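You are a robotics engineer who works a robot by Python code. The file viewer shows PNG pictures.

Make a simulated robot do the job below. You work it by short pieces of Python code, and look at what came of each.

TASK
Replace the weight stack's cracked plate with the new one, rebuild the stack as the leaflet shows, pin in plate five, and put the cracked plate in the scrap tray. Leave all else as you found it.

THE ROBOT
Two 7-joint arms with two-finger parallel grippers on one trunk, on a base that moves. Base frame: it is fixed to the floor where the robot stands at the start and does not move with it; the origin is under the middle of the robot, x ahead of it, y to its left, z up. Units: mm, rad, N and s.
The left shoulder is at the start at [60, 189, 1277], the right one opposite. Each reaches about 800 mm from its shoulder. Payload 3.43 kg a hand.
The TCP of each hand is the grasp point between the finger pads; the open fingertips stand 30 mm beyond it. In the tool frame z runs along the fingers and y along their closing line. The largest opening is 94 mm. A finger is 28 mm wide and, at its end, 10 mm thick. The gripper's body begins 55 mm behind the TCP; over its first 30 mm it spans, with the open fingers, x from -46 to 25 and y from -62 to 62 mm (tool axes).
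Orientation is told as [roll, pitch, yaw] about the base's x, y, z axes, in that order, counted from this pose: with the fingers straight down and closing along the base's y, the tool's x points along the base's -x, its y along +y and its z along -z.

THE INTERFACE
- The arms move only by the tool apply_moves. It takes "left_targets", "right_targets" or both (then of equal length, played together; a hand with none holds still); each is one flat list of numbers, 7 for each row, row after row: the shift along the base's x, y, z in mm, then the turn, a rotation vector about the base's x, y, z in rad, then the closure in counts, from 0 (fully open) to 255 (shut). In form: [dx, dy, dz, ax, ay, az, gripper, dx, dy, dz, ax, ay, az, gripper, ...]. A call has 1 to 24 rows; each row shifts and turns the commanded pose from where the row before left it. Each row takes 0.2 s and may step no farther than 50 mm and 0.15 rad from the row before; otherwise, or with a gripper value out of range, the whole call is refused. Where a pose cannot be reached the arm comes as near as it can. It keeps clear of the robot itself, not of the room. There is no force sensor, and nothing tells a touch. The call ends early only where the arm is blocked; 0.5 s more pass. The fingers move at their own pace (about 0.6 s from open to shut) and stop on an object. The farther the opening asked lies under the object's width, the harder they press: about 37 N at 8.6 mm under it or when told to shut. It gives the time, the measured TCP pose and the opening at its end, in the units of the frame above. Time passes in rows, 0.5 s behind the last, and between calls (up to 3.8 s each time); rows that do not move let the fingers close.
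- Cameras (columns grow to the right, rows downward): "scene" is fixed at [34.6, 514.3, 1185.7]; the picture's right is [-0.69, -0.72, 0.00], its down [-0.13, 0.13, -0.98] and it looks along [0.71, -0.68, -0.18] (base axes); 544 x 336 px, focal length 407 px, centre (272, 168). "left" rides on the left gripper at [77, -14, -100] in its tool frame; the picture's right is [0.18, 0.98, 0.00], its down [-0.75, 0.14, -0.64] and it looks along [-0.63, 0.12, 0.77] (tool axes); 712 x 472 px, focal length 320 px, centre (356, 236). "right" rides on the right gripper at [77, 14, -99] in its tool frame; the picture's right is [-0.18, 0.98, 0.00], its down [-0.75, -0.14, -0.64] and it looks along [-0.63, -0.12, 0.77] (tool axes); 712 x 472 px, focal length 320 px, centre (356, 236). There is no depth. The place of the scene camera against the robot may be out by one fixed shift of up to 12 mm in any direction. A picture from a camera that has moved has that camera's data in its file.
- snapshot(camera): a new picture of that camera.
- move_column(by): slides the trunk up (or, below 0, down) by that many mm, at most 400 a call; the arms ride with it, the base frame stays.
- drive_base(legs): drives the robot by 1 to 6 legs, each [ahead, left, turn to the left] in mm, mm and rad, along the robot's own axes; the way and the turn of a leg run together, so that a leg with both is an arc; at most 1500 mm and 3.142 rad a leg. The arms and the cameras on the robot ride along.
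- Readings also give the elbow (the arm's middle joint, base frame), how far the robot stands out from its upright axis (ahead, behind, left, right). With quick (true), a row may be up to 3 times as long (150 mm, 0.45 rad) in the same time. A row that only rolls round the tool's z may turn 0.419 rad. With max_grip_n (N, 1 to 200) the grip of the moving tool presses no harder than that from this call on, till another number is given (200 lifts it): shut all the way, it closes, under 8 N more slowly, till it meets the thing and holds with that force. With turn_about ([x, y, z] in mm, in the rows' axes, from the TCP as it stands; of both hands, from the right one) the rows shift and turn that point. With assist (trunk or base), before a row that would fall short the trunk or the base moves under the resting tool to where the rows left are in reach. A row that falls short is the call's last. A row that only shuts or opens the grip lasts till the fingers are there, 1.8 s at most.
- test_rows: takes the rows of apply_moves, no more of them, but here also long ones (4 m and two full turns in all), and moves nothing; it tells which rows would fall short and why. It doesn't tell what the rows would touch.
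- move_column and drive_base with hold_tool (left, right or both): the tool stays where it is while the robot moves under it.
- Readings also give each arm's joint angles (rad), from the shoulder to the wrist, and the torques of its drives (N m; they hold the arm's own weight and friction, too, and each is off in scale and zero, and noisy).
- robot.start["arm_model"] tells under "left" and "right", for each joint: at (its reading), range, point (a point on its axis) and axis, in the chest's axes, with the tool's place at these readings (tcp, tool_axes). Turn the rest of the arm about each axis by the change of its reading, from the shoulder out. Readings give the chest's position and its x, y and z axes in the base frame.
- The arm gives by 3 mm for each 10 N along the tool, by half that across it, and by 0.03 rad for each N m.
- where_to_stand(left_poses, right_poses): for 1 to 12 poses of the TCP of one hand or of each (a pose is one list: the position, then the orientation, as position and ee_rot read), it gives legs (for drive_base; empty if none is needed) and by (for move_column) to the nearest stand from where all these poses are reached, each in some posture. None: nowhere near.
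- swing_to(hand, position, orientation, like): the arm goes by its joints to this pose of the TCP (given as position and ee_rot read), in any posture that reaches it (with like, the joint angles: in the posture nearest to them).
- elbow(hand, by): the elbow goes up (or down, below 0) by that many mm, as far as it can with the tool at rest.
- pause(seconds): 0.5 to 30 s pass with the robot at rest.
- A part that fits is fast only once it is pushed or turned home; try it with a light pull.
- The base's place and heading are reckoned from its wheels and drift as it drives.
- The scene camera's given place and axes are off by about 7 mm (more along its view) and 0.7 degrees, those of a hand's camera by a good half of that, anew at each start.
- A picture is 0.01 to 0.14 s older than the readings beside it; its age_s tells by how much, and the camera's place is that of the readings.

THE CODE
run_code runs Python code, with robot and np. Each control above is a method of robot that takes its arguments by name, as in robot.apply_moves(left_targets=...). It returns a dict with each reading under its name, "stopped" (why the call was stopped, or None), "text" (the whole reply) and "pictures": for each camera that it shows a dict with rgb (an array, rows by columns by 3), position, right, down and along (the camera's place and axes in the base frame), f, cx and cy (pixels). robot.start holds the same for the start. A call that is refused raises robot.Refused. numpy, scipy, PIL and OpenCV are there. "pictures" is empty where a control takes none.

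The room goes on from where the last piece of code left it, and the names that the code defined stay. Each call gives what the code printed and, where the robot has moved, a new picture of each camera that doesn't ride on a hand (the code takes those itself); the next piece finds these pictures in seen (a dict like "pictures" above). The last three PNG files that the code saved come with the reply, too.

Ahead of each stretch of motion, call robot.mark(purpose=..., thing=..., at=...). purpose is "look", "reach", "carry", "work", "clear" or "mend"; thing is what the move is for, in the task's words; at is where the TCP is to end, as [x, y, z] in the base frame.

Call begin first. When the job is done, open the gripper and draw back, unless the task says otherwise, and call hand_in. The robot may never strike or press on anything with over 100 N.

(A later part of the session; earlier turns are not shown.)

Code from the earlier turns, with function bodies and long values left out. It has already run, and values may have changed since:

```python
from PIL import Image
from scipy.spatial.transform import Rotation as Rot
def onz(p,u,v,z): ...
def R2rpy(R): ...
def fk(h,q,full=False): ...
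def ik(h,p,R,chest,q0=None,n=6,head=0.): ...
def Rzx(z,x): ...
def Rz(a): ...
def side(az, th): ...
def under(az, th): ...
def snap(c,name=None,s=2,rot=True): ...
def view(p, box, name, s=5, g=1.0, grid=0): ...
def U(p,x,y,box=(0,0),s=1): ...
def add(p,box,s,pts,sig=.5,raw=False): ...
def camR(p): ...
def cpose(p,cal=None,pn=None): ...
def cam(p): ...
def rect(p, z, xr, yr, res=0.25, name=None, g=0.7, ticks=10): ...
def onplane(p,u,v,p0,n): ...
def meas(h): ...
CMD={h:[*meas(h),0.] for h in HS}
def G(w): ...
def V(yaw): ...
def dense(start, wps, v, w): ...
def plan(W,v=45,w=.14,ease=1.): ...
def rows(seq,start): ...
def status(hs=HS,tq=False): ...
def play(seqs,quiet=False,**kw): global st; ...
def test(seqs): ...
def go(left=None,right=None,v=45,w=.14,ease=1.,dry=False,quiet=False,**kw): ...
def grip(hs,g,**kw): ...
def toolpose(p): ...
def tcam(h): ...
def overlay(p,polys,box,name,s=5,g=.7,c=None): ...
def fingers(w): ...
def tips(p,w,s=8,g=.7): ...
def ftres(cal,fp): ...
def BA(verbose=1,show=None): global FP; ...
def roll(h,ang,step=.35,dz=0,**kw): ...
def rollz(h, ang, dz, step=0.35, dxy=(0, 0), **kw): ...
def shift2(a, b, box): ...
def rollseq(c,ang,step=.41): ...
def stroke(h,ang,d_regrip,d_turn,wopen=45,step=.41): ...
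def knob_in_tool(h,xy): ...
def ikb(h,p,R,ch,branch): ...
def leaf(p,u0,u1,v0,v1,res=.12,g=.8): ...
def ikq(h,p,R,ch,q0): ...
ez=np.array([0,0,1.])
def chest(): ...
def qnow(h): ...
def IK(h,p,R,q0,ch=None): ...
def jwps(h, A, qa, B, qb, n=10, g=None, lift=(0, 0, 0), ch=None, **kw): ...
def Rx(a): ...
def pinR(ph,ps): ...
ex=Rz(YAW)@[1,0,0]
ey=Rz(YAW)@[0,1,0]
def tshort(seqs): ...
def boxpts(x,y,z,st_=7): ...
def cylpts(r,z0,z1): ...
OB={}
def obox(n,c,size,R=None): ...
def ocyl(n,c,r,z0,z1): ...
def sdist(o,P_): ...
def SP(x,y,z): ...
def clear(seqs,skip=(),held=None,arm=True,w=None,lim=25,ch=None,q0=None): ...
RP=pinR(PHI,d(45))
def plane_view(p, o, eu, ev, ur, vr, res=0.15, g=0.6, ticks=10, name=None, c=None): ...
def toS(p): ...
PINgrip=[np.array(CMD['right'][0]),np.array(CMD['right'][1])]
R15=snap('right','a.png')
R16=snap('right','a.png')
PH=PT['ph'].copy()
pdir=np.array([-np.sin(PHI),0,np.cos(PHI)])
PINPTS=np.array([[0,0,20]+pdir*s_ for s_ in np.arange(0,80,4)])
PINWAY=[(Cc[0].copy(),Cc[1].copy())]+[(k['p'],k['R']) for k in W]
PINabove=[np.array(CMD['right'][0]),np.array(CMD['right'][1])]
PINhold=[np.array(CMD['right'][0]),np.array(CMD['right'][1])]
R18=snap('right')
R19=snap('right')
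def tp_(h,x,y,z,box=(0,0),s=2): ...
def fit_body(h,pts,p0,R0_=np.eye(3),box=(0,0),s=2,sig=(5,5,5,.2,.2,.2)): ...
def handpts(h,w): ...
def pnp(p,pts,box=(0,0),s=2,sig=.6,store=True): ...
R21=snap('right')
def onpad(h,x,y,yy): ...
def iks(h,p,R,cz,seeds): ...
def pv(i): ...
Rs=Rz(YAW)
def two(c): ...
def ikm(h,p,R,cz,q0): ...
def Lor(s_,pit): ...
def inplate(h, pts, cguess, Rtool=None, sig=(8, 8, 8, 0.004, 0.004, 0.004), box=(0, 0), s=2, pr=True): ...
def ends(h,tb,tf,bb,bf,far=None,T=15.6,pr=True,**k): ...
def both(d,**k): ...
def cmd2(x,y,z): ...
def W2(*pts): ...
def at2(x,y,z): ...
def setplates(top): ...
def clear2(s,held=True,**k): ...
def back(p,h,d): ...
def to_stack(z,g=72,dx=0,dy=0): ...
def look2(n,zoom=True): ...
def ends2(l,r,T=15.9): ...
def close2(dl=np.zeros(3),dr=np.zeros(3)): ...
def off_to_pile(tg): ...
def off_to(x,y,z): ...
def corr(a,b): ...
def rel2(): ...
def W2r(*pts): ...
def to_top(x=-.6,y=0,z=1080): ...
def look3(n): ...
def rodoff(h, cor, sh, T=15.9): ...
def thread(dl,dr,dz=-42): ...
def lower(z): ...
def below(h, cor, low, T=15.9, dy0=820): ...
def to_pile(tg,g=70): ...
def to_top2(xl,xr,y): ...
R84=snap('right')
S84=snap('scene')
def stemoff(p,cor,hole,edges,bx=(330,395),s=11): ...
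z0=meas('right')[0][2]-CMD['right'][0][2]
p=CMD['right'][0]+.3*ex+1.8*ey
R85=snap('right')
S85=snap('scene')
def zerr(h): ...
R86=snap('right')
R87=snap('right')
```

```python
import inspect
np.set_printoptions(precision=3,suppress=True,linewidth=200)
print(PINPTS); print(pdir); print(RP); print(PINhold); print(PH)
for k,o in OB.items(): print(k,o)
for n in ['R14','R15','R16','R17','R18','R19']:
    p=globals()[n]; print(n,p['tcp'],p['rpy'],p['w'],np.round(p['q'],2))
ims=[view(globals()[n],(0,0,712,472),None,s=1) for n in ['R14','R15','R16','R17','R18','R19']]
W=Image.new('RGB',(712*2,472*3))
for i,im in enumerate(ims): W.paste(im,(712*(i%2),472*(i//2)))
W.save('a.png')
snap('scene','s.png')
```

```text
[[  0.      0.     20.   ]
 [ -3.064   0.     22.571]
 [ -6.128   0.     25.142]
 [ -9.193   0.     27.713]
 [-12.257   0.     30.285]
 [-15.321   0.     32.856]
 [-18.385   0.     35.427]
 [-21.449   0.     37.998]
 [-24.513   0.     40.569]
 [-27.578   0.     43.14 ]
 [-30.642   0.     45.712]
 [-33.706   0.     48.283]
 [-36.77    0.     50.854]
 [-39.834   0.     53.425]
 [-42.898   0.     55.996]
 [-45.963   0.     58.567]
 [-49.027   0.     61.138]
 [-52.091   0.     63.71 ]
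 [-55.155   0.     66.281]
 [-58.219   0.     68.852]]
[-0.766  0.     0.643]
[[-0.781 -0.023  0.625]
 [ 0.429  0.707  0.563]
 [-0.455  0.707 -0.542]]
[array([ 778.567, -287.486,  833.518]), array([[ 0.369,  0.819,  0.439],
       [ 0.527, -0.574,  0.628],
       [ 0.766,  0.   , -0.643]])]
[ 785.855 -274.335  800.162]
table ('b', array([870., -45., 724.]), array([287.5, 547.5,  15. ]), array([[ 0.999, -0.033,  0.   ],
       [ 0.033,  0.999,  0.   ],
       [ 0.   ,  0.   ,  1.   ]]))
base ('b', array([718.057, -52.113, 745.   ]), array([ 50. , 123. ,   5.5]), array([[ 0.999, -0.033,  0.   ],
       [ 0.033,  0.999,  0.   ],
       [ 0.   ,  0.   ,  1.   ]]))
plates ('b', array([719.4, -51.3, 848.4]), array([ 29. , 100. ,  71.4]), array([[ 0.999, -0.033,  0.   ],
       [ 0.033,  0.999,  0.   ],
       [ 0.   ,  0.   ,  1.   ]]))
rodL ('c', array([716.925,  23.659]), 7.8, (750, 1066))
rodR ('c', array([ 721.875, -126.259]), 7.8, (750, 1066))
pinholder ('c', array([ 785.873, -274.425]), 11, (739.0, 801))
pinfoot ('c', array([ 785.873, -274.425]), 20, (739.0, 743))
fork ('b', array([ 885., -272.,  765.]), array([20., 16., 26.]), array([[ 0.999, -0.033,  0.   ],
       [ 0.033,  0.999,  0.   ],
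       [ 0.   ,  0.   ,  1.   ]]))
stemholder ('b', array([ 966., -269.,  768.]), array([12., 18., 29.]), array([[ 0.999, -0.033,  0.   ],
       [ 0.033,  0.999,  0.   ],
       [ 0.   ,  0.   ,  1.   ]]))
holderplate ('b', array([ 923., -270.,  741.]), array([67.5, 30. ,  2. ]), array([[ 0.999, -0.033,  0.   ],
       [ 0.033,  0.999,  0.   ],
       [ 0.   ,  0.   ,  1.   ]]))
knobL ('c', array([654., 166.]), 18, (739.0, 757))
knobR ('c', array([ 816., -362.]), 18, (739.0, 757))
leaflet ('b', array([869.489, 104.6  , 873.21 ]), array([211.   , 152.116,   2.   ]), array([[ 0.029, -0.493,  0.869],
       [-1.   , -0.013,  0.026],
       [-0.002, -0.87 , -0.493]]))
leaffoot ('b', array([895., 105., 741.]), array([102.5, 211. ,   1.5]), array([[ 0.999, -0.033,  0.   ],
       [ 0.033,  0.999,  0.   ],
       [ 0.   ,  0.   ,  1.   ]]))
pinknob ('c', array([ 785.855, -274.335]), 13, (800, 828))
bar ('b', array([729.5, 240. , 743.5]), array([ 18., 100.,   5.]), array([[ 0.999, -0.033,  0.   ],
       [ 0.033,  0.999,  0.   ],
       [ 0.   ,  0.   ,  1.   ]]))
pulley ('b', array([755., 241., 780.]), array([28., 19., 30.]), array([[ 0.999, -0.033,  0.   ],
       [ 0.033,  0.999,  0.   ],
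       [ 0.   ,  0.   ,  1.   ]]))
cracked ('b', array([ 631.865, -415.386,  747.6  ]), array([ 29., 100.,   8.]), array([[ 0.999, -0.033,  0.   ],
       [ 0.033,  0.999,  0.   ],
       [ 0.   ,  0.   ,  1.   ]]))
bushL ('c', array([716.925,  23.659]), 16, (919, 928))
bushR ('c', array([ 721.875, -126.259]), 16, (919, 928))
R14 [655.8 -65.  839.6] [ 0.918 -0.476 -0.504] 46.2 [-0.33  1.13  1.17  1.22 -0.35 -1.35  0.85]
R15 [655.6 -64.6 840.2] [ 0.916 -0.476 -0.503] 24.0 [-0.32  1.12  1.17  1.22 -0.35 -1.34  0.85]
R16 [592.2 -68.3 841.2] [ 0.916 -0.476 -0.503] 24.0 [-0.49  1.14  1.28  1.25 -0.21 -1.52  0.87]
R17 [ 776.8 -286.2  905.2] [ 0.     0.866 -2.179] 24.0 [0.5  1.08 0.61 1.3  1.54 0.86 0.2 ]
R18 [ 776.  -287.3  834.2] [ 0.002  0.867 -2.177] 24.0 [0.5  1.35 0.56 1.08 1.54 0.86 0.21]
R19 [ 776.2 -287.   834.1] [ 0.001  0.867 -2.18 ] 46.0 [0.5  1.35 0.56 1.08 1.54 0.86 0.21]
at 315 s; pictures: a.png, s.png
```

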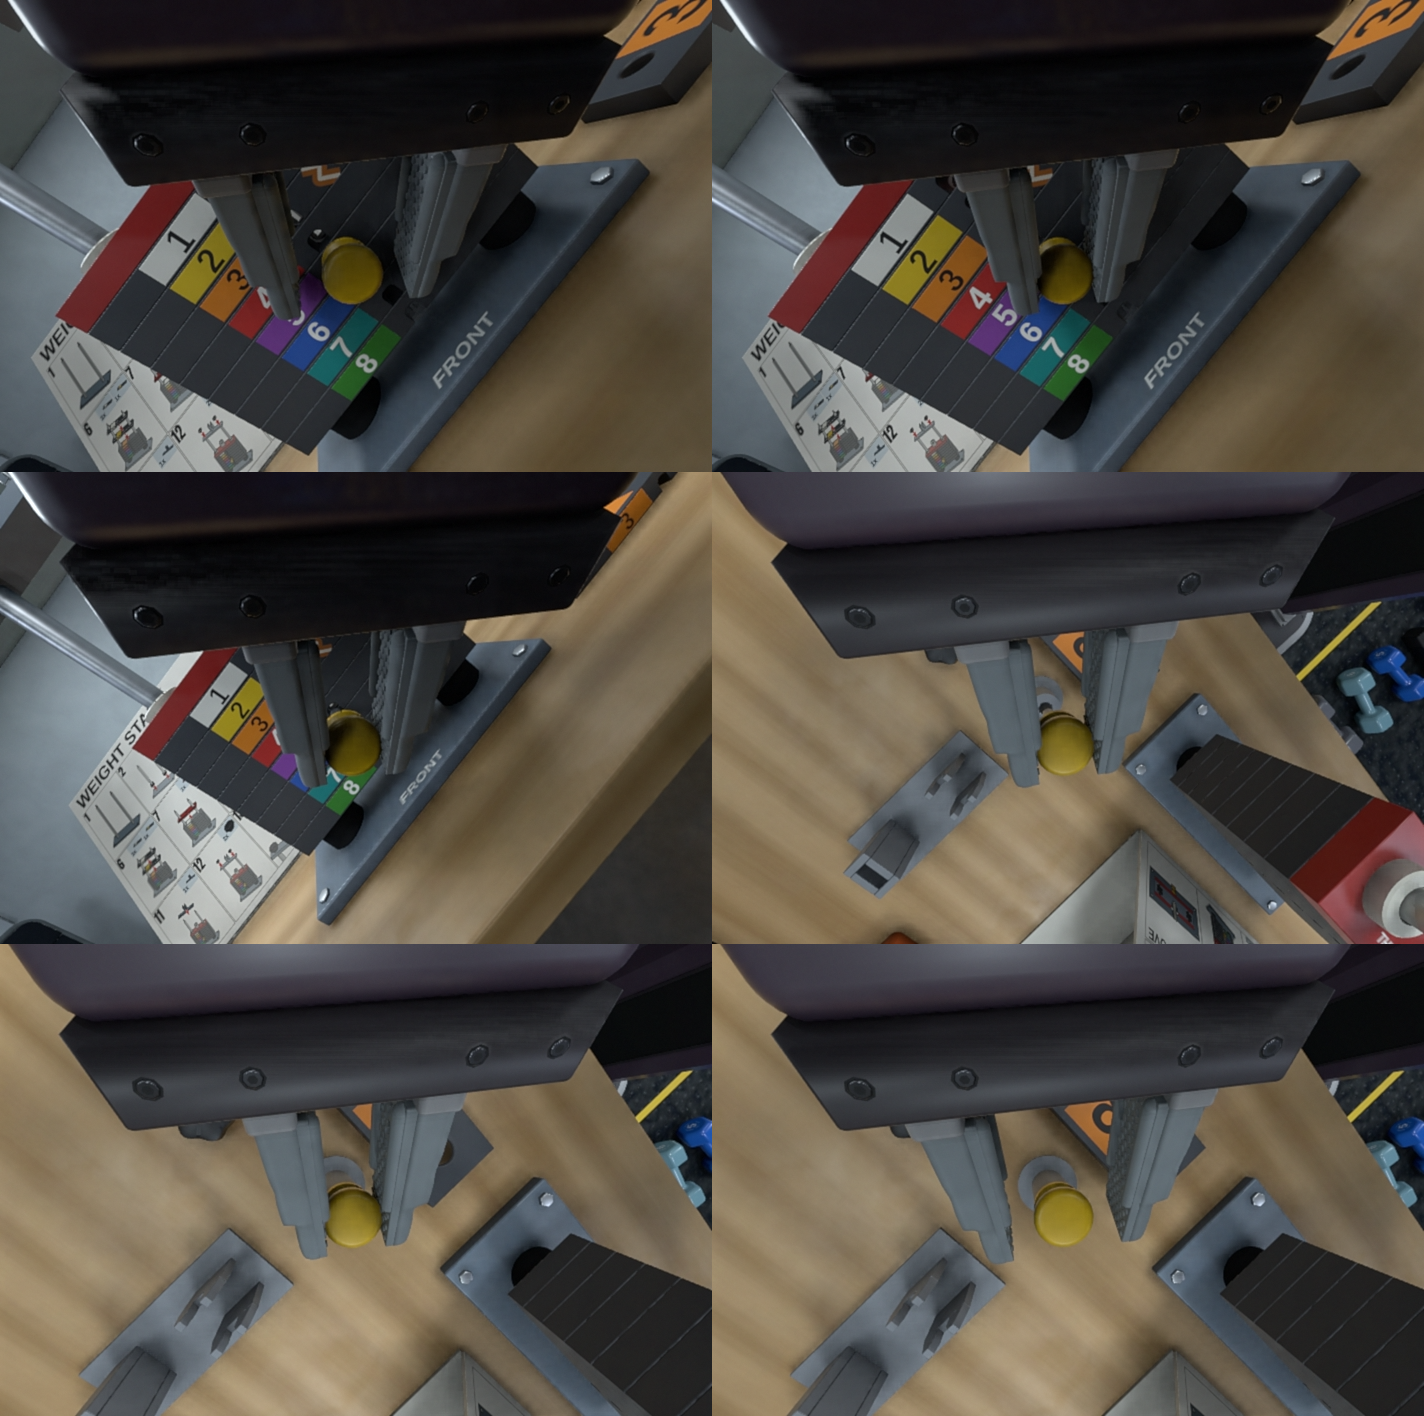

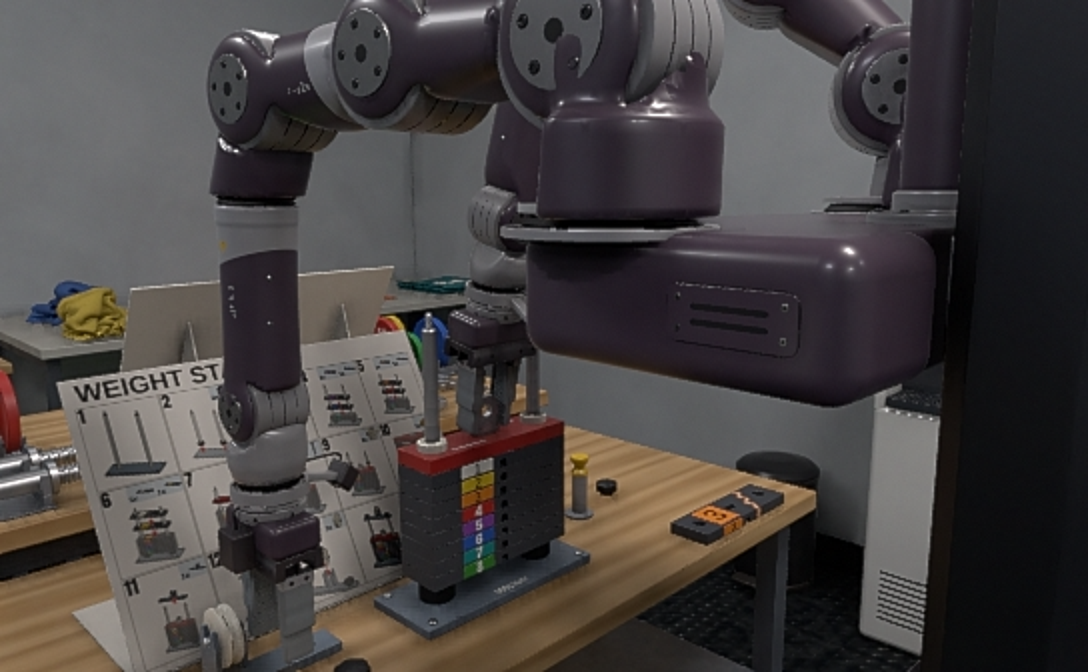

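```python
h='right'
OB['stemhead']=('b',SP(0,0,940),np.array([6,18,21.]),Rs)
print(chest(),qnow(h))
p0,R0_,g0=CMD[h]
qh=IK(h,PINhold[0],PINhold[1],np.array([0.5,1.35,0.56,1.08,1.54,0.86,0.21]))
pre=PINhold[0]+np.array([0,0,22.])-14*PINhold[1][:,2]
qb=IK(h,pre,PINhold[1],qh);print(qh,qb)
up=p0+np.array([0,-4,140.])
qa=IK(h,up,R0_,qnow(h));print(qa)
for lift in ((0,-40,60),(0,-60,70),(-20,-60,80)):
    W=[dict(p=up,R=R0_,g=G(56),r=25,v=50)]+jwps(h,(up,R0_),qa,(pre,PINhold[1]),qb,n=10,g=G(46),lift=lift,w=.24,v=55,r=10)
    CMD[h][2]=G(56);s=plan({h:W},55,.24,1.5);CMD[h][2]=g0
    clear(s,w=56,lim=30)
print(tshort(s))
```

```text
[ 302.7  -46.3 1273.3] [-0.527  0.768  0.407  1.737 -0.946  0.11   1.429]
[0.507 1.344 0.552 1.078 1.533 0.867 0.22 ] [0.535 1.222 0.581 1.18  1.513 0.871 0.207]
[-0.51   0.473  0.215  1.924 -0.23   0.374  0.685]
right 15 rows; near: {'finger/rodR': (-2.2, 5), 'finger/stemhead': (9.6, 1), 'finger/plates': (14.4, 1), 'finger/pinknob': (17.2, 15), 'body/rodR': (17.4, 2), 'body/rodL': (17.9, 1), 'finger/bushL': (21.9, 1), 'finger/bushR': (22.7, 1), 'finger/rodL': (22.8, 1)} ik 0.0 [0.54, 1.39, 0.22, 1.44, 1.57, 0.87, 0.12]
right 15 rows; near: {'finger/rodR': (1.3, 5), 'finger/stemhead': (9.6, 1), 'finger/plates': (14.5, 1), 'finger/pinknob': (17.2, 15), 'body/rodR': (17.3, 2), 'body/rodL': (17.9, 1), 'finger/bushL': (22.0, 1), 'finger/rodL': (22.8, 1), 'finger/bushR': (22.8, 1)} ik 0.0 [0.54, 1.39, 0.22, 1.44, 1.57, 0.87, 0.12]
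right 15 rows; near: {'finger/rodR': (4.5, 5), 'finger/stemhead': (9.6, 1), 'finger/plates': (14.7, 1), 'finger/pinknob': (17.2, 15), 'body/rodR': (17.3, 2), 'body/rodL': (17.9, 1), 'finger/bushL': (22.1, 1), 'finger/rodL': (22.8, 1), 'finger/bushR': (22.8, 1)} ik 0.0 [0.54, 1.39, 0.22, 1.44, 1.57, 0.87, 0.12]
every row is in reach
at 315 s; pictures: scene
```

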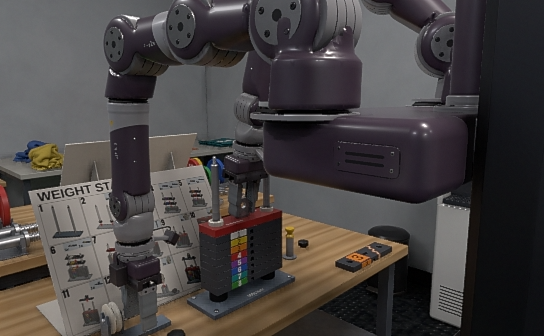

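```python
from scipy.interpolate import CubicSpline
def jpath(h,pts,A,qa,B,qb,n=14,s0=0.,s1=1.,g=None,ch=None,**kw):
    # smooth position curve through pts; orientation follows the joint-space line between fractions s0..s1 of the way
    ch=chest() if ch is None else ch;pts=np.array(pts,float)
    d=np.r_[0,np.cumsum(np.linalg.norm(np.diff(pts,axis=0),axis=1))];d/=d[-1];cs=CubicSpline(d,pts,bc_type='natural')
    Ra=fk(h,qa)[1];Rb=fk(h,qb)[1];ea=Rot.from_matrix(A@Ra.T).as_rotvec();eb=Rot.from_matrix(B@Rb.T).as_rotvec();out=[]
    for u in np.arange(1,n+1)/n:
        s=float(np.clip((u-s0)/(s1-s0),0,1));q=qa+(qb-qa)*s
        R=Rot.from_rotvec(ea*(1-s)+eb*s).as_matrix()@fk(h,q)[1]
        out.append(dict(p=cs(u),R=R,g=g,**kw))
    return out
h='right';p0,R0_,g0=CMD[h]
up=p0+np.array([0,-1,105.])
qa=IK(h,np.array([719,-90,1115.]),R0_,qnow(h));print(qa)
qh=np.array([0.507,1.344,0.552,1.078,1.533,0.867,0.22]);qb=IK(h,pre,PINhold[1],qh)
pts=[up,[719,-72,1108],[719,-130,1122],[728,-215,1075],[752,-278,970],pre]
W=[dict(p=up,R=R0_,g=G(56),r=0,v=50)]+jpath(h,pts,R0_,qa,PINhold[1],qb,n=16,s0=.1,s1=.95,g=G(46),w=.24,v=55)
CMD[h][2]=G(56);s=plan({h:W},55,.24,1.5);CMD[h][2]=g0
clear(s,w=56,lim=35)
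q=qnow(h)
for k in s[h]:
    q=IK(h,k[0],k[1],q);print(np.round(k[0]),np.round(q,2))
print(robot.test_rows(right_targets=rows(s[h],CMD[h]))['text'])
```

```text
[-0.422  0.397  0.216  1.988 -0.189  0.376  0.559]
right 15 rows; near: {'finger/stemhead': (9.4, 1), 'finger/rodR': (9.7, 4), 'finger/plates': (12.2, 1), 'finger/pinknob': (17.2, 15), 'body/rodL': (17.7, 1), 'body/rodR': (18.4, 2), 'finger/bushL': (21.1, 1), 'finger/bushR': (22.3, 1), 'finger/rodL': (22.6, 1)} ik 0.0 [0.54, 1.4, 0.2, 1.45, 1.57, 0.87, 0.12]
[720. -51. 975.] [-0.52  0.8   0.27  1.83 -0.83  0.12  1.31]
[ 720.  -51. 1019.] [-0.52  0.74  0.12  1.96 -0.51  0.17  0.98]
[ 719.  -53. 1069.] [-0.51  0.64  0.06  2.02 -0.31  0.28  0.77]
[ 719.  -79. 1113.] [-0.44  0.53  0.01  2.06 -0.14  0.42  0.61]
[ 719. -115. 1122.] [-0.31  0.53 -0.01  2.04  0.03  0.54  0.54]
[ 720. -153. 1116.] [-0.17  0.56 -0.01  2.02  0.17  0.62  0.5 ]
[ 723. -185. 1100.] [-0.03  0.62 -0.    1.97  0.29  0.68  0.47]
[ 728. -213. 1076.] [0.09 0.71 0.01 1.91 0.42 0.72 0.44]
[ 734. -237. 1048.] [0.21 0.81 0.03 1.85 0.56 0.76 0.42]
[ 741. -257. 1018.] [0.31 0.92 0.05 1.77 0.71 0.78 0.39]
[ 749. -272.  986.] [0.39 1.03 0.08 1.71 0.89 0.8  0.35]
[ 756. -283.  952.] [0.46 1.13 0.12 1.65 1.1  0.81 0.28]
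[ 763. -290.  917.] [0.51 1.23 0.17 1.59 1.35 0.83 0.19]
[ 769. -294.  882.] [0.53 1.33 0.21 1.51 1.55 0.86 0.11]
[ 772. -296.  865.] [0.54 1.4  0.2  1.45 1.57 0.87 0.12]
every row is in reach
at 315 s; pictures: scene
```

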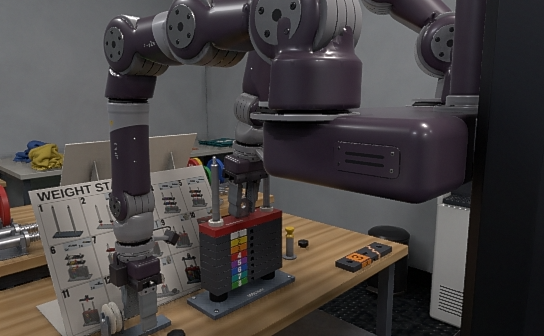

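```python
h='right';p0,R0_,g0=CMD[h]
up=p0+np.array([-12,-0.5,110.])
pts=[up,[700,-68,1115],[696,-128,1130],[714,-215,1080],[750,-278,972],pre]
W=[dict(p=up,R=R0_,g=G(54),r=0,v=50)]+jpath(h,pts,R0_,qa,PINhold[1],qb,n=16,s0=.1,s1=.95,g=G(46),w=.24,v=55)
CMD[h][2]=G(54);s=plan({h:W},55,.24,1.5);CMD[h][2]=g0
clear(s,w=54,lim=35)
robot.mark(purpose='clear',thing='stem',at=[float(x) for x in up])
grip(h,G(54),quiet=True)
robot.mark(purpose='reach',thing='pin',at=[float(x) for x in PINhold[0]])
play(s,quick=True)
R88=snap('right','a.png')
```

```text
right 15 rows; near: {'finger/stemhead': (8.4, 2), 'finger/plates': (12.3, 1), 'finger/pinknob': (16.3, 15), 'body/rodL': (17.6, 1), 'body/rodR': (18.7, 1), 'finger/rodR': (18.7, 4), 'finger/bushL': (22.1, 1), 'finger/bushR': (23.3, 1), 'finger/rodL': (23.6, 1)} ik 0.0 [0.54, 1.4, 0.2, 1.46, 1.57, 0.87, 0.12]
right p [ 770.6 -296.4  863.1] err [-1.816 -0.129 -1.417] rerr [-0.004, 0.0, 0.007] w 45.6 q [0.53, 1.39, 0.2, 1.47, 1.58, 0.87, 0.1] tq [-0.33, -14.55, -5.08, -0.95, 0.12, 1.01, -0.01]
clock 319.2 chest [304.4, -48.3, 1272.6]
at 319 s; pictures: scene, a.png
```

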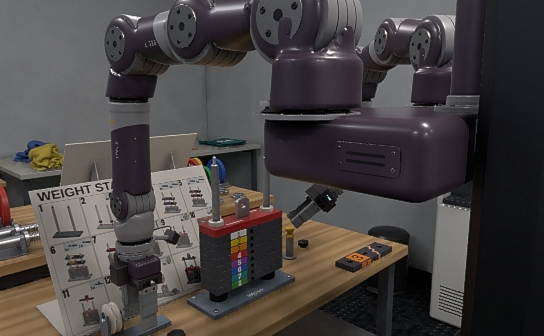

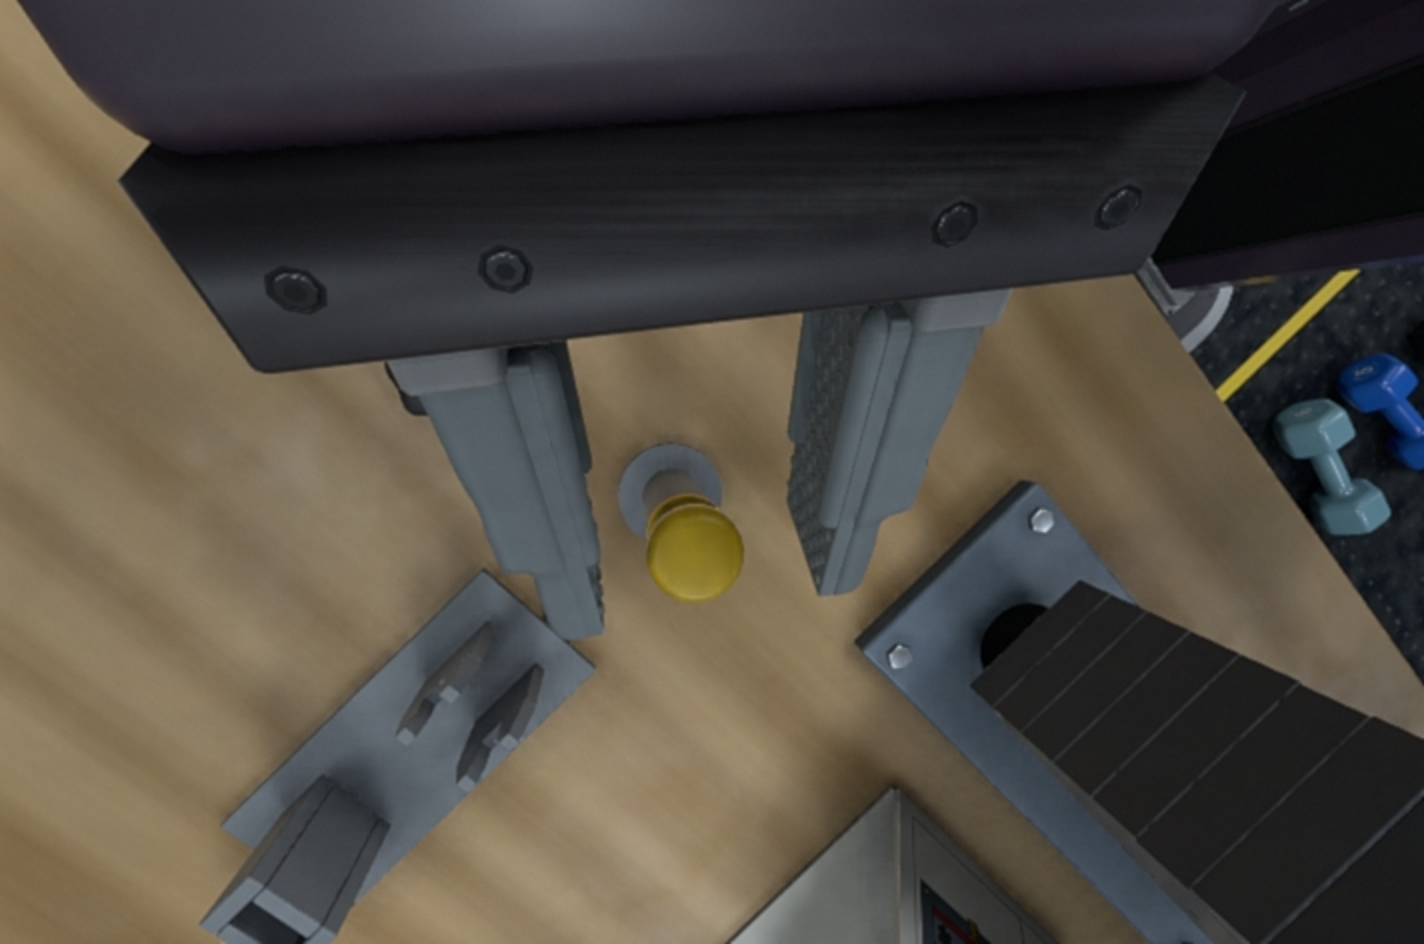

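```python
import cv2
def yel(p,box=None):
    a=p['rgb'].astype(float);r,g,b=a[...,0],a[...,1],a[...,2]
    m=((r>40)&(b<0.38*r)&(g>.68*r)).astype(np.uint8)
    n,lab,stt,c=cv2.connectedComponentsWithStats(m)
    i=1+np.argmax([stt[k,4] if np.hypot(c[k][0]-356,c[k][1]-200)<70 else 0 for k in range(1,n)])
    return c[i],stt[i]
for n in ['R15','R16','R17','R18','R19','R88']: print(n,yel(globals()[n]))
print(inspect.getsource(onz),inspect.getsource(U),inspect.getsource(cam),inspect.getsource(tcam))
ims=[view(globals()[n],(300,200,410,320),None,s=6,g=.8) for n in ['R19','R88']]
W=Image.new('RGB',(660*2,720))
for i,im in enumerate(ims): W.paste(im,(660*i,0))
W.save('a.png')
```

```text
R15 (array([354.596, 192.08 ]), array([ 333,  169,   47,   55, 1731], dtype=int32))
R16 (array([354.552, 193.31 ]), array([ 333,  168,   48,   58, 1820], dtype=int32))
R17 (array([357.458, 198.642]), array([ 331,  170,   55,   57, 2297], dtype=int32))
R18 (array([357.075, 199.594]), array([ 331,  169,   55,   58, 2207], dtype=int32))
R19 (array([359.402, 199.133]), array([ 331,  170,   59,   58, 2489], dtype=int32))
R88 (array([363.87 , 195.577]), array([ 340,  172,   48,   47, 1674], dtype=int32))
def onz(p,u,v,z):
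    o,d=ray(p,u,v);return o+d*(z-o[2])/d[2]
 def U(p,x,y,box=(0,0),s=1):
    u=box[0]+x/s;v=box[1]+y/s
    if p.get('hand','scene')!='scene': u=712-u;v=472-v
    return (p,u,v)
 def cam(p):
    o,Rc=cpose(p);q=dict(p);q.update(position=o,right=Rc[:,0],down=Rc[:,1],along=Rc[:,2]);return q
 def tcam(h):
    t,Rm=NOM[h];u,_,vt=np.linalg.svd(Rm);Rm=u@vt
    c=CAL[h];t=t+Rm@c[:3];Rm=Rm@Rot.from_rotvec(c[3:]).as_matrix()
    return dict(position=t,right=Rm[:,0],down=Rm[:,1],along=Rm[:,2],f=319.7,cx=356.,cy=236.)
at 319 s; pictures: a.png
```

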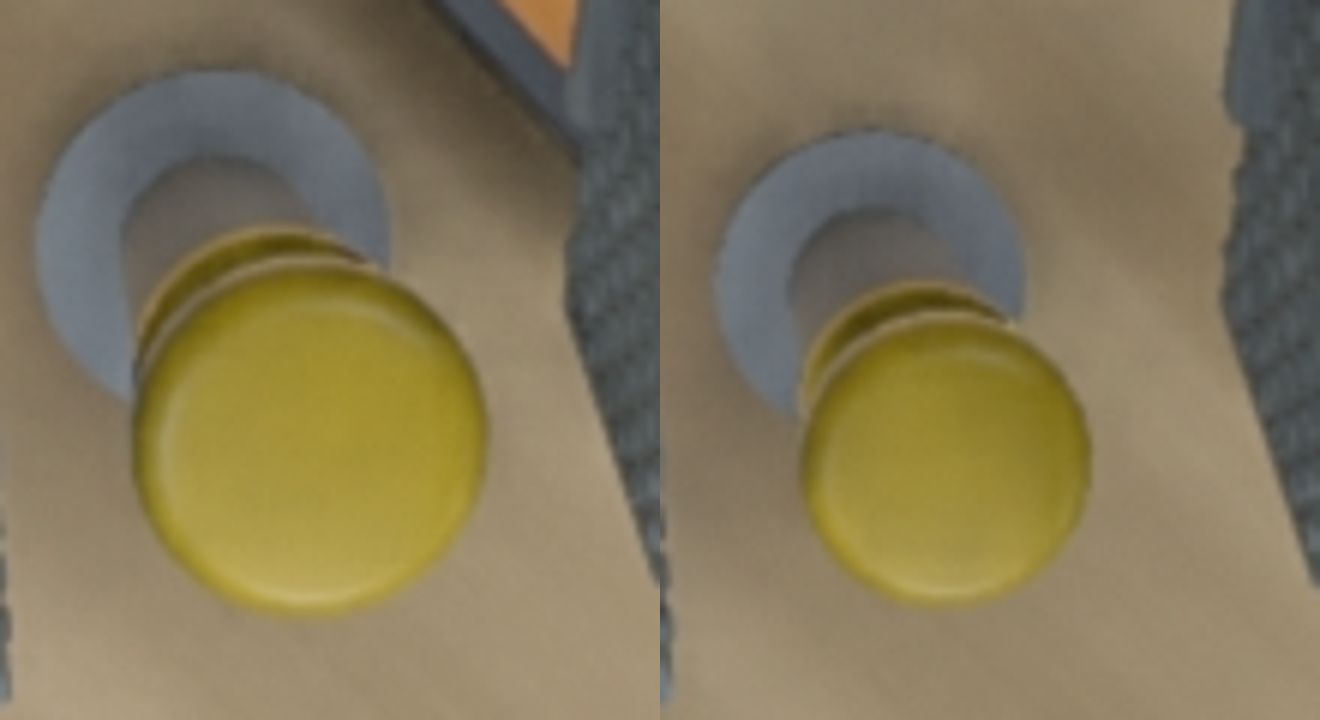

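```python
def intool(h,x,y,dpx,D,box=(0,0),s=1):
    c=tcam(h);u=712-box[0]-x/s;v=472-box[1]-y/s;z=c['f']*D/(dpx/s)
    return c['position']+z*(c['along']+c['right']*(u-c['cx'])/c['f']+c['down']*(v-c['cy'])/c['f'])
for D in (25,26):
    k19=intool('right',311,440,353,D,(300,200),6);k88=intool('right',288,462,287,D,(300,200),6)
    p19,Rr19=toolpose(R19);p88,Rr88=toolpose(R88)
    print(D,k19,k88,p19+Rr19@k19,p88+Rr88@k88, 'shift',Rr88@(k88-k19),'planned',PINhold[0]-CMD['right'][0])
print(Rot.from_matrix(Rr19@Rr88.T).as_rotvec())
```

```text
25 [ 3.497  0.354 18.009] [-12.42   -0.343  45.558] [ 784.392 -274.962  824.816] [ 785.527 -274.837  825.074] shift [  5.61    9.229 -29.935] planned [  6.151   8.785 -30.999]
26 [ 0.543 -0.157 22.586] [-16.011  -0.882  51.236] [ 784.873 -273.375  819.602] [ 786.245 -272.873  818.666] shift [  5.835   9.598 -31.132] planned [  6.151   8.785 -30.999]
[-0.001  0.003 -0.001]
at 319 s; pictures: none, as the robot has not moved
```

```python
h='right'
pg=CMD[h][0]+np.array([5.7,9.3,-30.4])
go(right=[dict(p=pg,v=14)],quiet=False)
R89=snap('right')
print(yel(R89),yel(R19))
ims=[view(globals()[n],(300,200,410,320),None,s=6,g=.8) for n in ['R19','R89']]
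W=Image.new('RGB',(660*2,720))
for i,im in enumerate(ims): W.paste(im,(660*i,0))
W.save('a.png')
d=yel(R89)[0]-yel(R19)[0]
if np.abs(d).max()<3:
    grip(h,255);R90=snap('right','b.png');print(yel(R90),yel(R18))
```

```text
right p [ 776.  -286.1  833.1] err [-2.116  0.871 -1.017] rerr [-0.002, 0.0, 0.009] w 45.6 q [0.5, 1.49, 0.19, 1.37, 1.6, 0.86, 0.11] tq [-0.29, -15.15, -4.84, -0.8, 0.12, 1.0, -0.05]
clock 320.3 chest [304.4, -48.3, 1272.6]
(array([362.479, 200.941]), array([ 334,  172,   59,   58, 2537], dtype=int32)) (array([359.402, 199.133]), array([ 331,  170,   59,   58, 2489], dtype=int32))
at 320 s; pictures: scene, a.png
```

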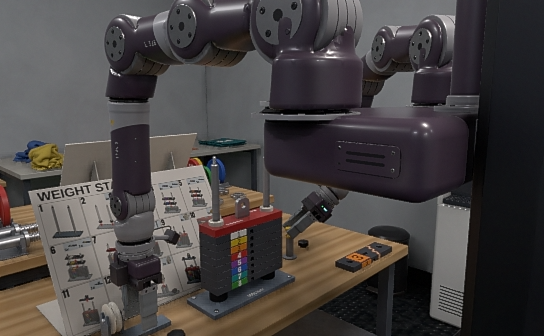

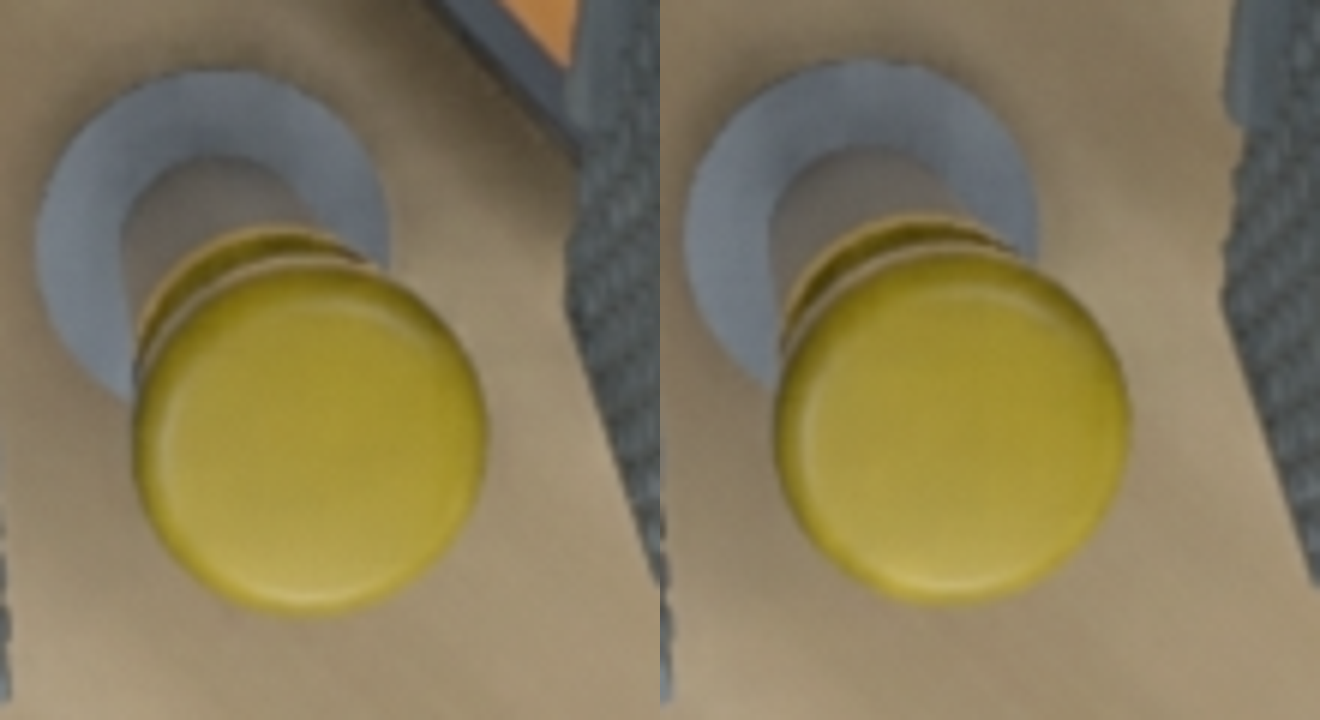

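```python
h='right';p,R,g=CMD[h];p=p+np.array([0.4,-1.4,-0.2])
play({h:[[p,R,g],[p,R,255]]})
R90=snap('right');print(yel(R90),yel(R18))
ims=[view(globals()[n],(300,200,410,320),None,s=6,g=.8) for n in ['R18','R90']]
W=Image.new('RGB',(660*2,720))
for i,im in enumerate(ims): W.paste(im,(660*i,0))
W.save('a.png')
```

```text
right p [ 775.8 -288.   833.5] err [-2.716  0.371 -0.417] rerr [-0.005, 0.003, 0.003] w 24.2 q [0.51, 1.49, 0.19, 1.37, 1.59, 0.86, 0.12] tq [-0.4, -14.6, -5.12, -1.03, 0.08, 1.02, -0.01]
clock 321.4 chest [304.3, -48.3, 1272.6]
(array([357.091, 197.981]), array([ 330,  168,   56,   57, 2295], dtype=int32)) (array([357.075, 199.594]), array([ 331,  169,   55,   58, 2207], dtype=int32))
at 321 s; pictures: scene, a.png
```

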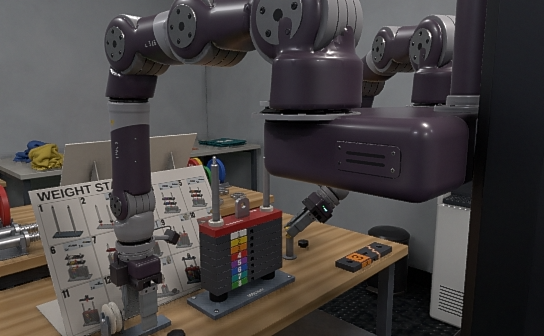

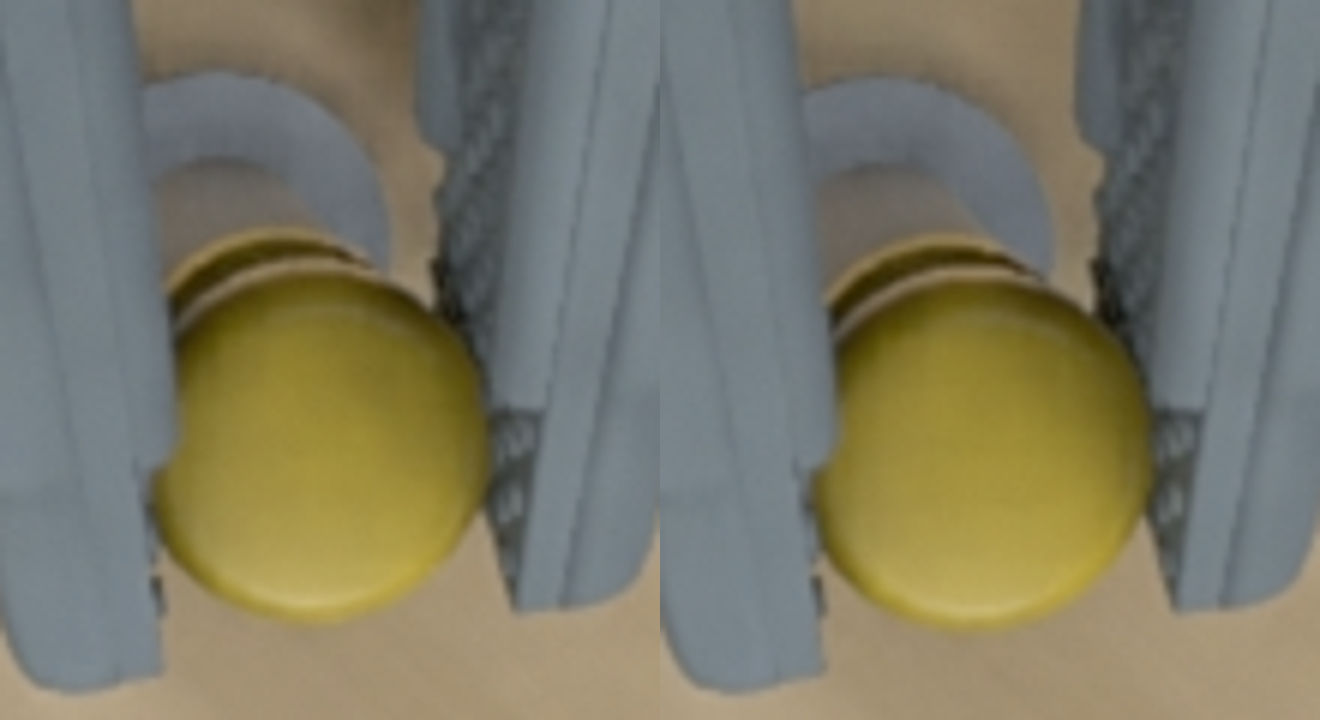

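```python
h='right';p,R,g=CMD[h]
W=[dict(p=p+np.array([0,0.3,45]),v=24),dict(p=PINWAY[-1][0],R=PINWAY[-1][1],v=40,r=10)]+[dict(p=a,R=b,w=.2,v=50) for a,b in PINWAY[-2::-1]]
s=plan({h:W},50,.2,1.5)
OBs=dict(OB);OB.pop('pinknob')
clear(s,held=PINPTS,lim=30)
q=qnow(h)
for k in s[h]:
    q=IK(h,k[0],k[1],q);print(np.round(k[0]),np.round(q,2))
print(robot.test_rows(right_targets=rows(s[h],CMD[h]))['text'])
print([ (j['range']) for j in robot.start['arm_model']['right']['joints']] if 'joints' in robot.start['arm_model']['right'] else robot.start['arm_model']['right'])
```

```text
right 20 rows; near: {'held/pinholder': (-9.3, 3), 'held/plates': (8.6, 20), 'held/pinfoot': (9.4, 1), 'finger/pinholder': (10.2, 1), 'held/table': (13.4, 1)} ik 0.0 [-0.49, 0.98, 1.54, 1.04, -0.2, -1.41, 0.9]
[ 779. -288.  841.] [0.51 1.47 0.19 1.39 1.6  0.87 0.12]
[ 779. -288.  862.] [0.51 1.4  0.2  1.45 1.6  0.87 0.11]
[ 779. -288.  889.] [0.5  1.31 0.21 1.53 1.61 0.87 0.11]
[ 764. -290.  905.] [0.49 1.21 0.21 1.63 1.53 0.77 0.14]
[ 742. -293.  904.] [0.46 1.15 0.2  1.7  1.43 0.61 0.18]
[ 722. -294.  902.] [0.4  1.11 0.19 1.77 1.33 0.46 0.2 ]
[ 705. -293.  901.] [0.34 1.07 0.19 1.83 1.26 0.31 0.22]
[ 688. -289.  899.] [0.26 1.04 0.21 1.88 1.23 0.17 0.18]
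[ 674. -283.  896.] [0.17 0.93 0.41 1.82 1.23 0.04 0.12]
[ 661. -275.  893.] [ 0.08  0.79  0.66  1.73  1.14 -0.08  0.16]
[ 648. -264.  890.] [-0.02  0.69  0.86  1.66  1.   -0.19  0.23]
[ 637. -252.  886.] [-0.12  0.62  1.01  1.62  0.85 -0.3   0.31]
[ 627. -236.  882.] [-0.21  0.57  1.15  1.6   0.69 -0.42  0.41]
[ 617. -216.  876.] [-0.3   0.54  1.26  1.58  0.52 -0.56  0.51]
[ 609. -191.  870.] [-0.37  0.54  1.36  1.54  0.35 -0.72  0.61]
[ 602. -163.  863.] [-0.42  0.58  1.45  1.48  0.18 -0.89  0.7 ]
[ 597. -133.  856.] [-0.45  0.66  1.51  1.38  0.05 -1.07  0.78]
[ 595. -102.  849.] [-0.48  0.79  1.55  1.24 -0.07 -1.24  0.84]
[594. -76. 842.] [-0.49  0.93  1.55  1.1  -0.17 -1.37  0.89]
[593. -67. 840.] [-0.49  0.98  1.54  1.04 -0.2  -1.41  0.9 ]
every row is in reach
{'at': [-0.16773, -0.06632, 0.11048, 2.22111, 0.0, 0.87633, 0.16773], 'range': [[-2.25147, 2.25147], [-0.31416, 2.70526], [-0.45379, 1.65806], [0.03491, 2.56563], [-2.86234, 2.86234], [-2.00713, 0.95993], [-3.00197, 3.00197]], 'point': [[59.2, -188.7, -99.5], [59.2, -188.7, 0.5], [48.7, -190.4, 158.9], [89.7, -183.4, 316.0], [177.1, -168.6, 287.3], [316.5, -145.0, 169.7], [316.6, -145.1, 99.7]], 'axis': [[0.0007, -0.0001, -1.0], [-0.1669, 0.986, -0.0002], [-0.1669, 0.986, -0.0002], [-0.1669, 0.986, -0.0002], [0.758, 0.1282, -0.6395], [-0.167, 0.986, -0.0003], [0.0007, -0.0002, -1.0]], 'slides': [False, False, False, False, False, False, False], 'tcp': [316.7, -145.1, -35.3], 'tool_axes': [[-1.0, -0.0001, -0.0007], [-0.0001, 1.0, -0.0002], [0.0007, -0.0002, -1.0]]}
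at 321 s; pictures: scene
```

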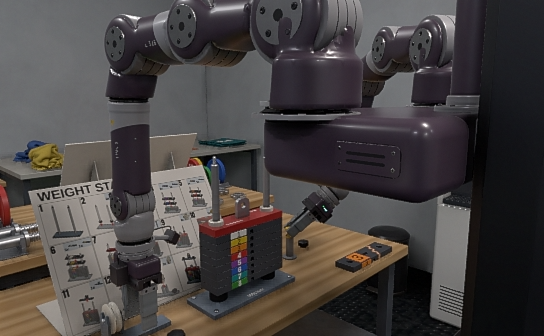

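```python
h='right';p,R,g=CMD[h]
ex_z=np.interp(np.arange(14),[0,6,13],[16,6,0])
W=[dict(p=p+np.array([0,0.3,45]),v=22),dict(p=PINWAY[-1][0]+np.array([0,-1,20]),R=PINWAY[-1][1],v=26,r=8)]+[dict(p=a+np.array([0,0,dz]),R=b,w=.2,v=50) for (a,b),dz in zip(PINWAY[-2::-1],ex_z)]
W[-1]['p']=W[-1]['p']-2*ex;W[-1]['v']=30
s=plan({h:W},50,.2,1.5)
print([np.round(k[0]).tolist() for k in s[h][:7]])
clear(s,held=PINPTS,lim=30,skip=[('held','pinholder'),('held','pinfoot')])
robot.mark(purpose='carry',thing='pin',at=[float(x) for x in PINgrip[0]])
play(s,quick=True)
R91=snap('right','b.png')
ims=[view(globals()[n],(270,170,430,330),None,s=4.5,g=.6) for n in ['R16','R91']]
W=Image.new('RGB',(720*2,720))
for i,im in enumerate(ims): W.paste(im,(720*i,0))
W.save('a.png')
```

```text
[[779.0, -288.0, 841.0], [779.0, -288.0, 860.0], [779.0, -288.0, 882.0], [779.0, -288.0, 908.0], [769.0, -290.0, 923.0], [746.0, -293.0, 919.0], [726.0, -294.0, 917.0]]
right 21 rows; near: {'held/plates': (9.8, 20), 'finger/pinholder': (9.9, 1), 'held/table': (13.0, 1)} ik 0.0 [-0.5, 1.04, 1.43, 1.15, -0.2, -1.47, 0.89]
STOPPED clock: 325.5
left_position: [728.5, 198.8, 795.5]
left_ee_rot: [0.002, -0.002, 1.603]
left_grip_width: 55.6
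left_joint angles: [0.157, 1.489, -0.126, 1.724, -0.028, 0.056, 1.477]
left_joint torques: [-0.44, -9.79, -5.43, -1.37, -0.04, -0.01, -0.03]
left_elbow: [680.2, 189.6, 1272.2]
right_position: [600.9, -167.6, 865.5]
right_ee_rot: [0.262, -0.442, -0.516]
right_grip_width: 24.2
right_joint angles: [-0.433, 0.445, 1.485, 1.532, 0.257, -0.817, 0.663]
right_joint torques: [-0.55, -8.51, -3.54, 0.9, 0.11, -0.6, -0.05]
right_elbow: [544.8, -151.0, 1311.8]
right joints allow a turn about the tool's z of: [2.269, -3.665]
trunk travel left (down, up): [-830.0, 160.0]
robot x, y, heading: [298.6, -47.9, -0.002]
stands out: [476.0, 244.0, 293.0, 276.0]
chest position: [303.2, -48.1, 1257.3]
chest axes: [[1.0, -0.0015, -0.0015], [0.0015, 1.0, -0.0001], [0.0015, 0.0001, 1.0]]
stopped in row 19 (right hand): the arm was blocked (arm near the robot's body); the commanded pose is now the measured one
Traceback (most recent call last):
  File "code173", line 9, in <module>
    play(s,quick=True)
    ~~~~^^^^^^^^^^^^^^
  File "code13", line 54, in play
    print('STOPPED',st['text']);raise RuntimeError('stopped')
                                ^^^^^^^^^^^^^^^^^^^^^^^^^^^^^
RuntimeError: stopped
at 326 s; pictures: scene
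```

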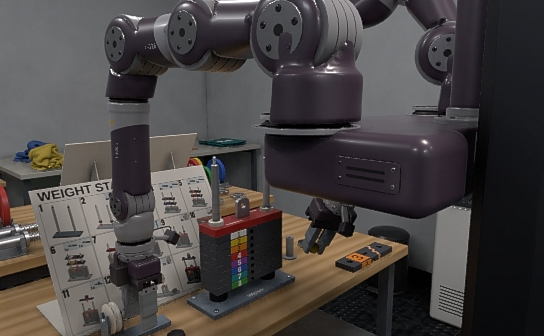

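```python
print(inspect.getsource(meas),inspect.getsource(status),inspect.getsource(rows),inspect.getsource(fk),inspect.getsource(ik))
print(CMD)
h='right'
ch=chest();print(ch)
print(np.round(fk(h,qnow(h),True)[2]+ch))
print(np.round(fk(h,R16['q'],True)[2]+np.array([303,-48,1273])))
print(np.round(fk(h,R15['q'],True)[2]+np.array([303,-48,1273])))
R91=snap('right','b.png');snap('scene','s.png')
```

```text
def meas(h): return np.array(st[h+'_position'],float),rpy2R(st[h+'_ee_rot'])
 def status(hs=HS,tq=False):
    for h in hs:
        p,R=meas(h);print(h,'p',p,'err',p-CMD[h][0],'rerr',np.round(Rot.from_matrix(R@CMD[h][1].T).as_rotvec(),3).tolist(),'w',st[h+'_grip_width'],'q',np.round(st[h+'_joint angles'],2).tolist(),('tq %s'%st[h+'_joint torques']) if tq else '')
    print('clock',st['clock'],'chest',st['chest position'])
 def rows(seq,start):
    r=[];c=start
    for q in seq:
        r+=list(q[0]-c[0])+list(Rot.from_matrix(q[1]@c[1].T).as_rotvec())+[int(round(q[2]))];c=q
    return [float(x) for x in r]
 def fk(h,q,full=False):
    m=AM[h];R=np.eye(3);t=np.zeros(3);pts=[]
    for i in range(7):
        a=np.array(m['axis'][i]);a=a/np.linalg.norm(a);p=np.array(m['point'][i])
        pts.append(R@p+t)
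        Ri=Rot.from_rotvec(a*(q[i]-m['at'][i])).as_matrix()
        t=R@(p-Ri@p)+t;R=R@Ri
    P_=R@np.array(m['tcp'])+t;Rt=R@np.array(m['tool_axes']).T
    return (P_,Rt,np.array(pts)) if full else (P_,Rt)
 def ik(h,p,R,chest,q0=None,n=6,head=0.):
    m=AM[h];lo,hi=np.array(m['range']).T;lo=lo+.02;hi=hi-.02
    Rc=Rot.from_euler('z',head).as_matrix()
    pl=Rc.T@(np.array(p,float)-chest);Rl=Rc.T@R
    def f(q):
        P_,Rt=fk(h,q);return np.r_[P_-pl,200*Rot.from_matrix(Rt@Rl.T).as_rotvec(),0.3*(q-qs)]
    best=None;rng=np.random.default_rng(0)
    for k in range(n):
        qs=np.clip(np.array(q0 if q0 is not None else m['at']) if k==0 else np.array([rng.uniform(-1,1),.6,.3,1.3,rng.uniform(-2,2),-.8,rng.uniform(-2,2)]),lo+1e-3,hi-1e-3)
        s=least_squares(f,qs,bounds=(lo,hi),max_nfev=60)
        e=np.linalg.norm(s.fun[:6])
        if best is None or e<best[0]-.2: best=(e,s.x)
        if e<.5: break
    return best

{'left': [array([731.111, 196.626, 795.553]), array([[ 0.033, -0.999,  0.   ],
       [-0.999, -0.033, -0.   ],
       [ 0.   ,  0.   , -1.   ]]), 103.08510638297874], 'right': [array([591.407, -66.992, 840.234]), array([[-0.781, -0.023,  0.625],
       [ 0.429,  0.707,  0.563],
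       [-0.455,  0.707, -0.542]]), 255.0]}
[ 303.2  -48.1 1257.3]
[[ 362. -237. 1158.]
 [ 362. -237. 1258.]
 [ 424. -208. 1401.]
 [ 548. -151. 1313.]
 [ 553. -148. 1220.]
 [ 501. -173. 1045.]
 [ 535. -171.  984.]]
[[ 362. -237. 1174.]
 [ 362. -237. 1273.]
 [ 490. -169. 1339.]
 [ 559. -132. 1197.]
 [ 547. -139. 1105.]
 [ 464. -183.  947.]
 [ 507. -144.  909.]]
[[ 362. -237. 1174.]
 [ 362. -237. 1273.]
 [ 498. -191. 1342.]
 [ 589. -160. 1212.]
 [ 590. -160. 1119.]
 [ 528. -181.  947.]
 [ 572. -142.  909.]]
at 326 s; pictures: b.png, s.png
```

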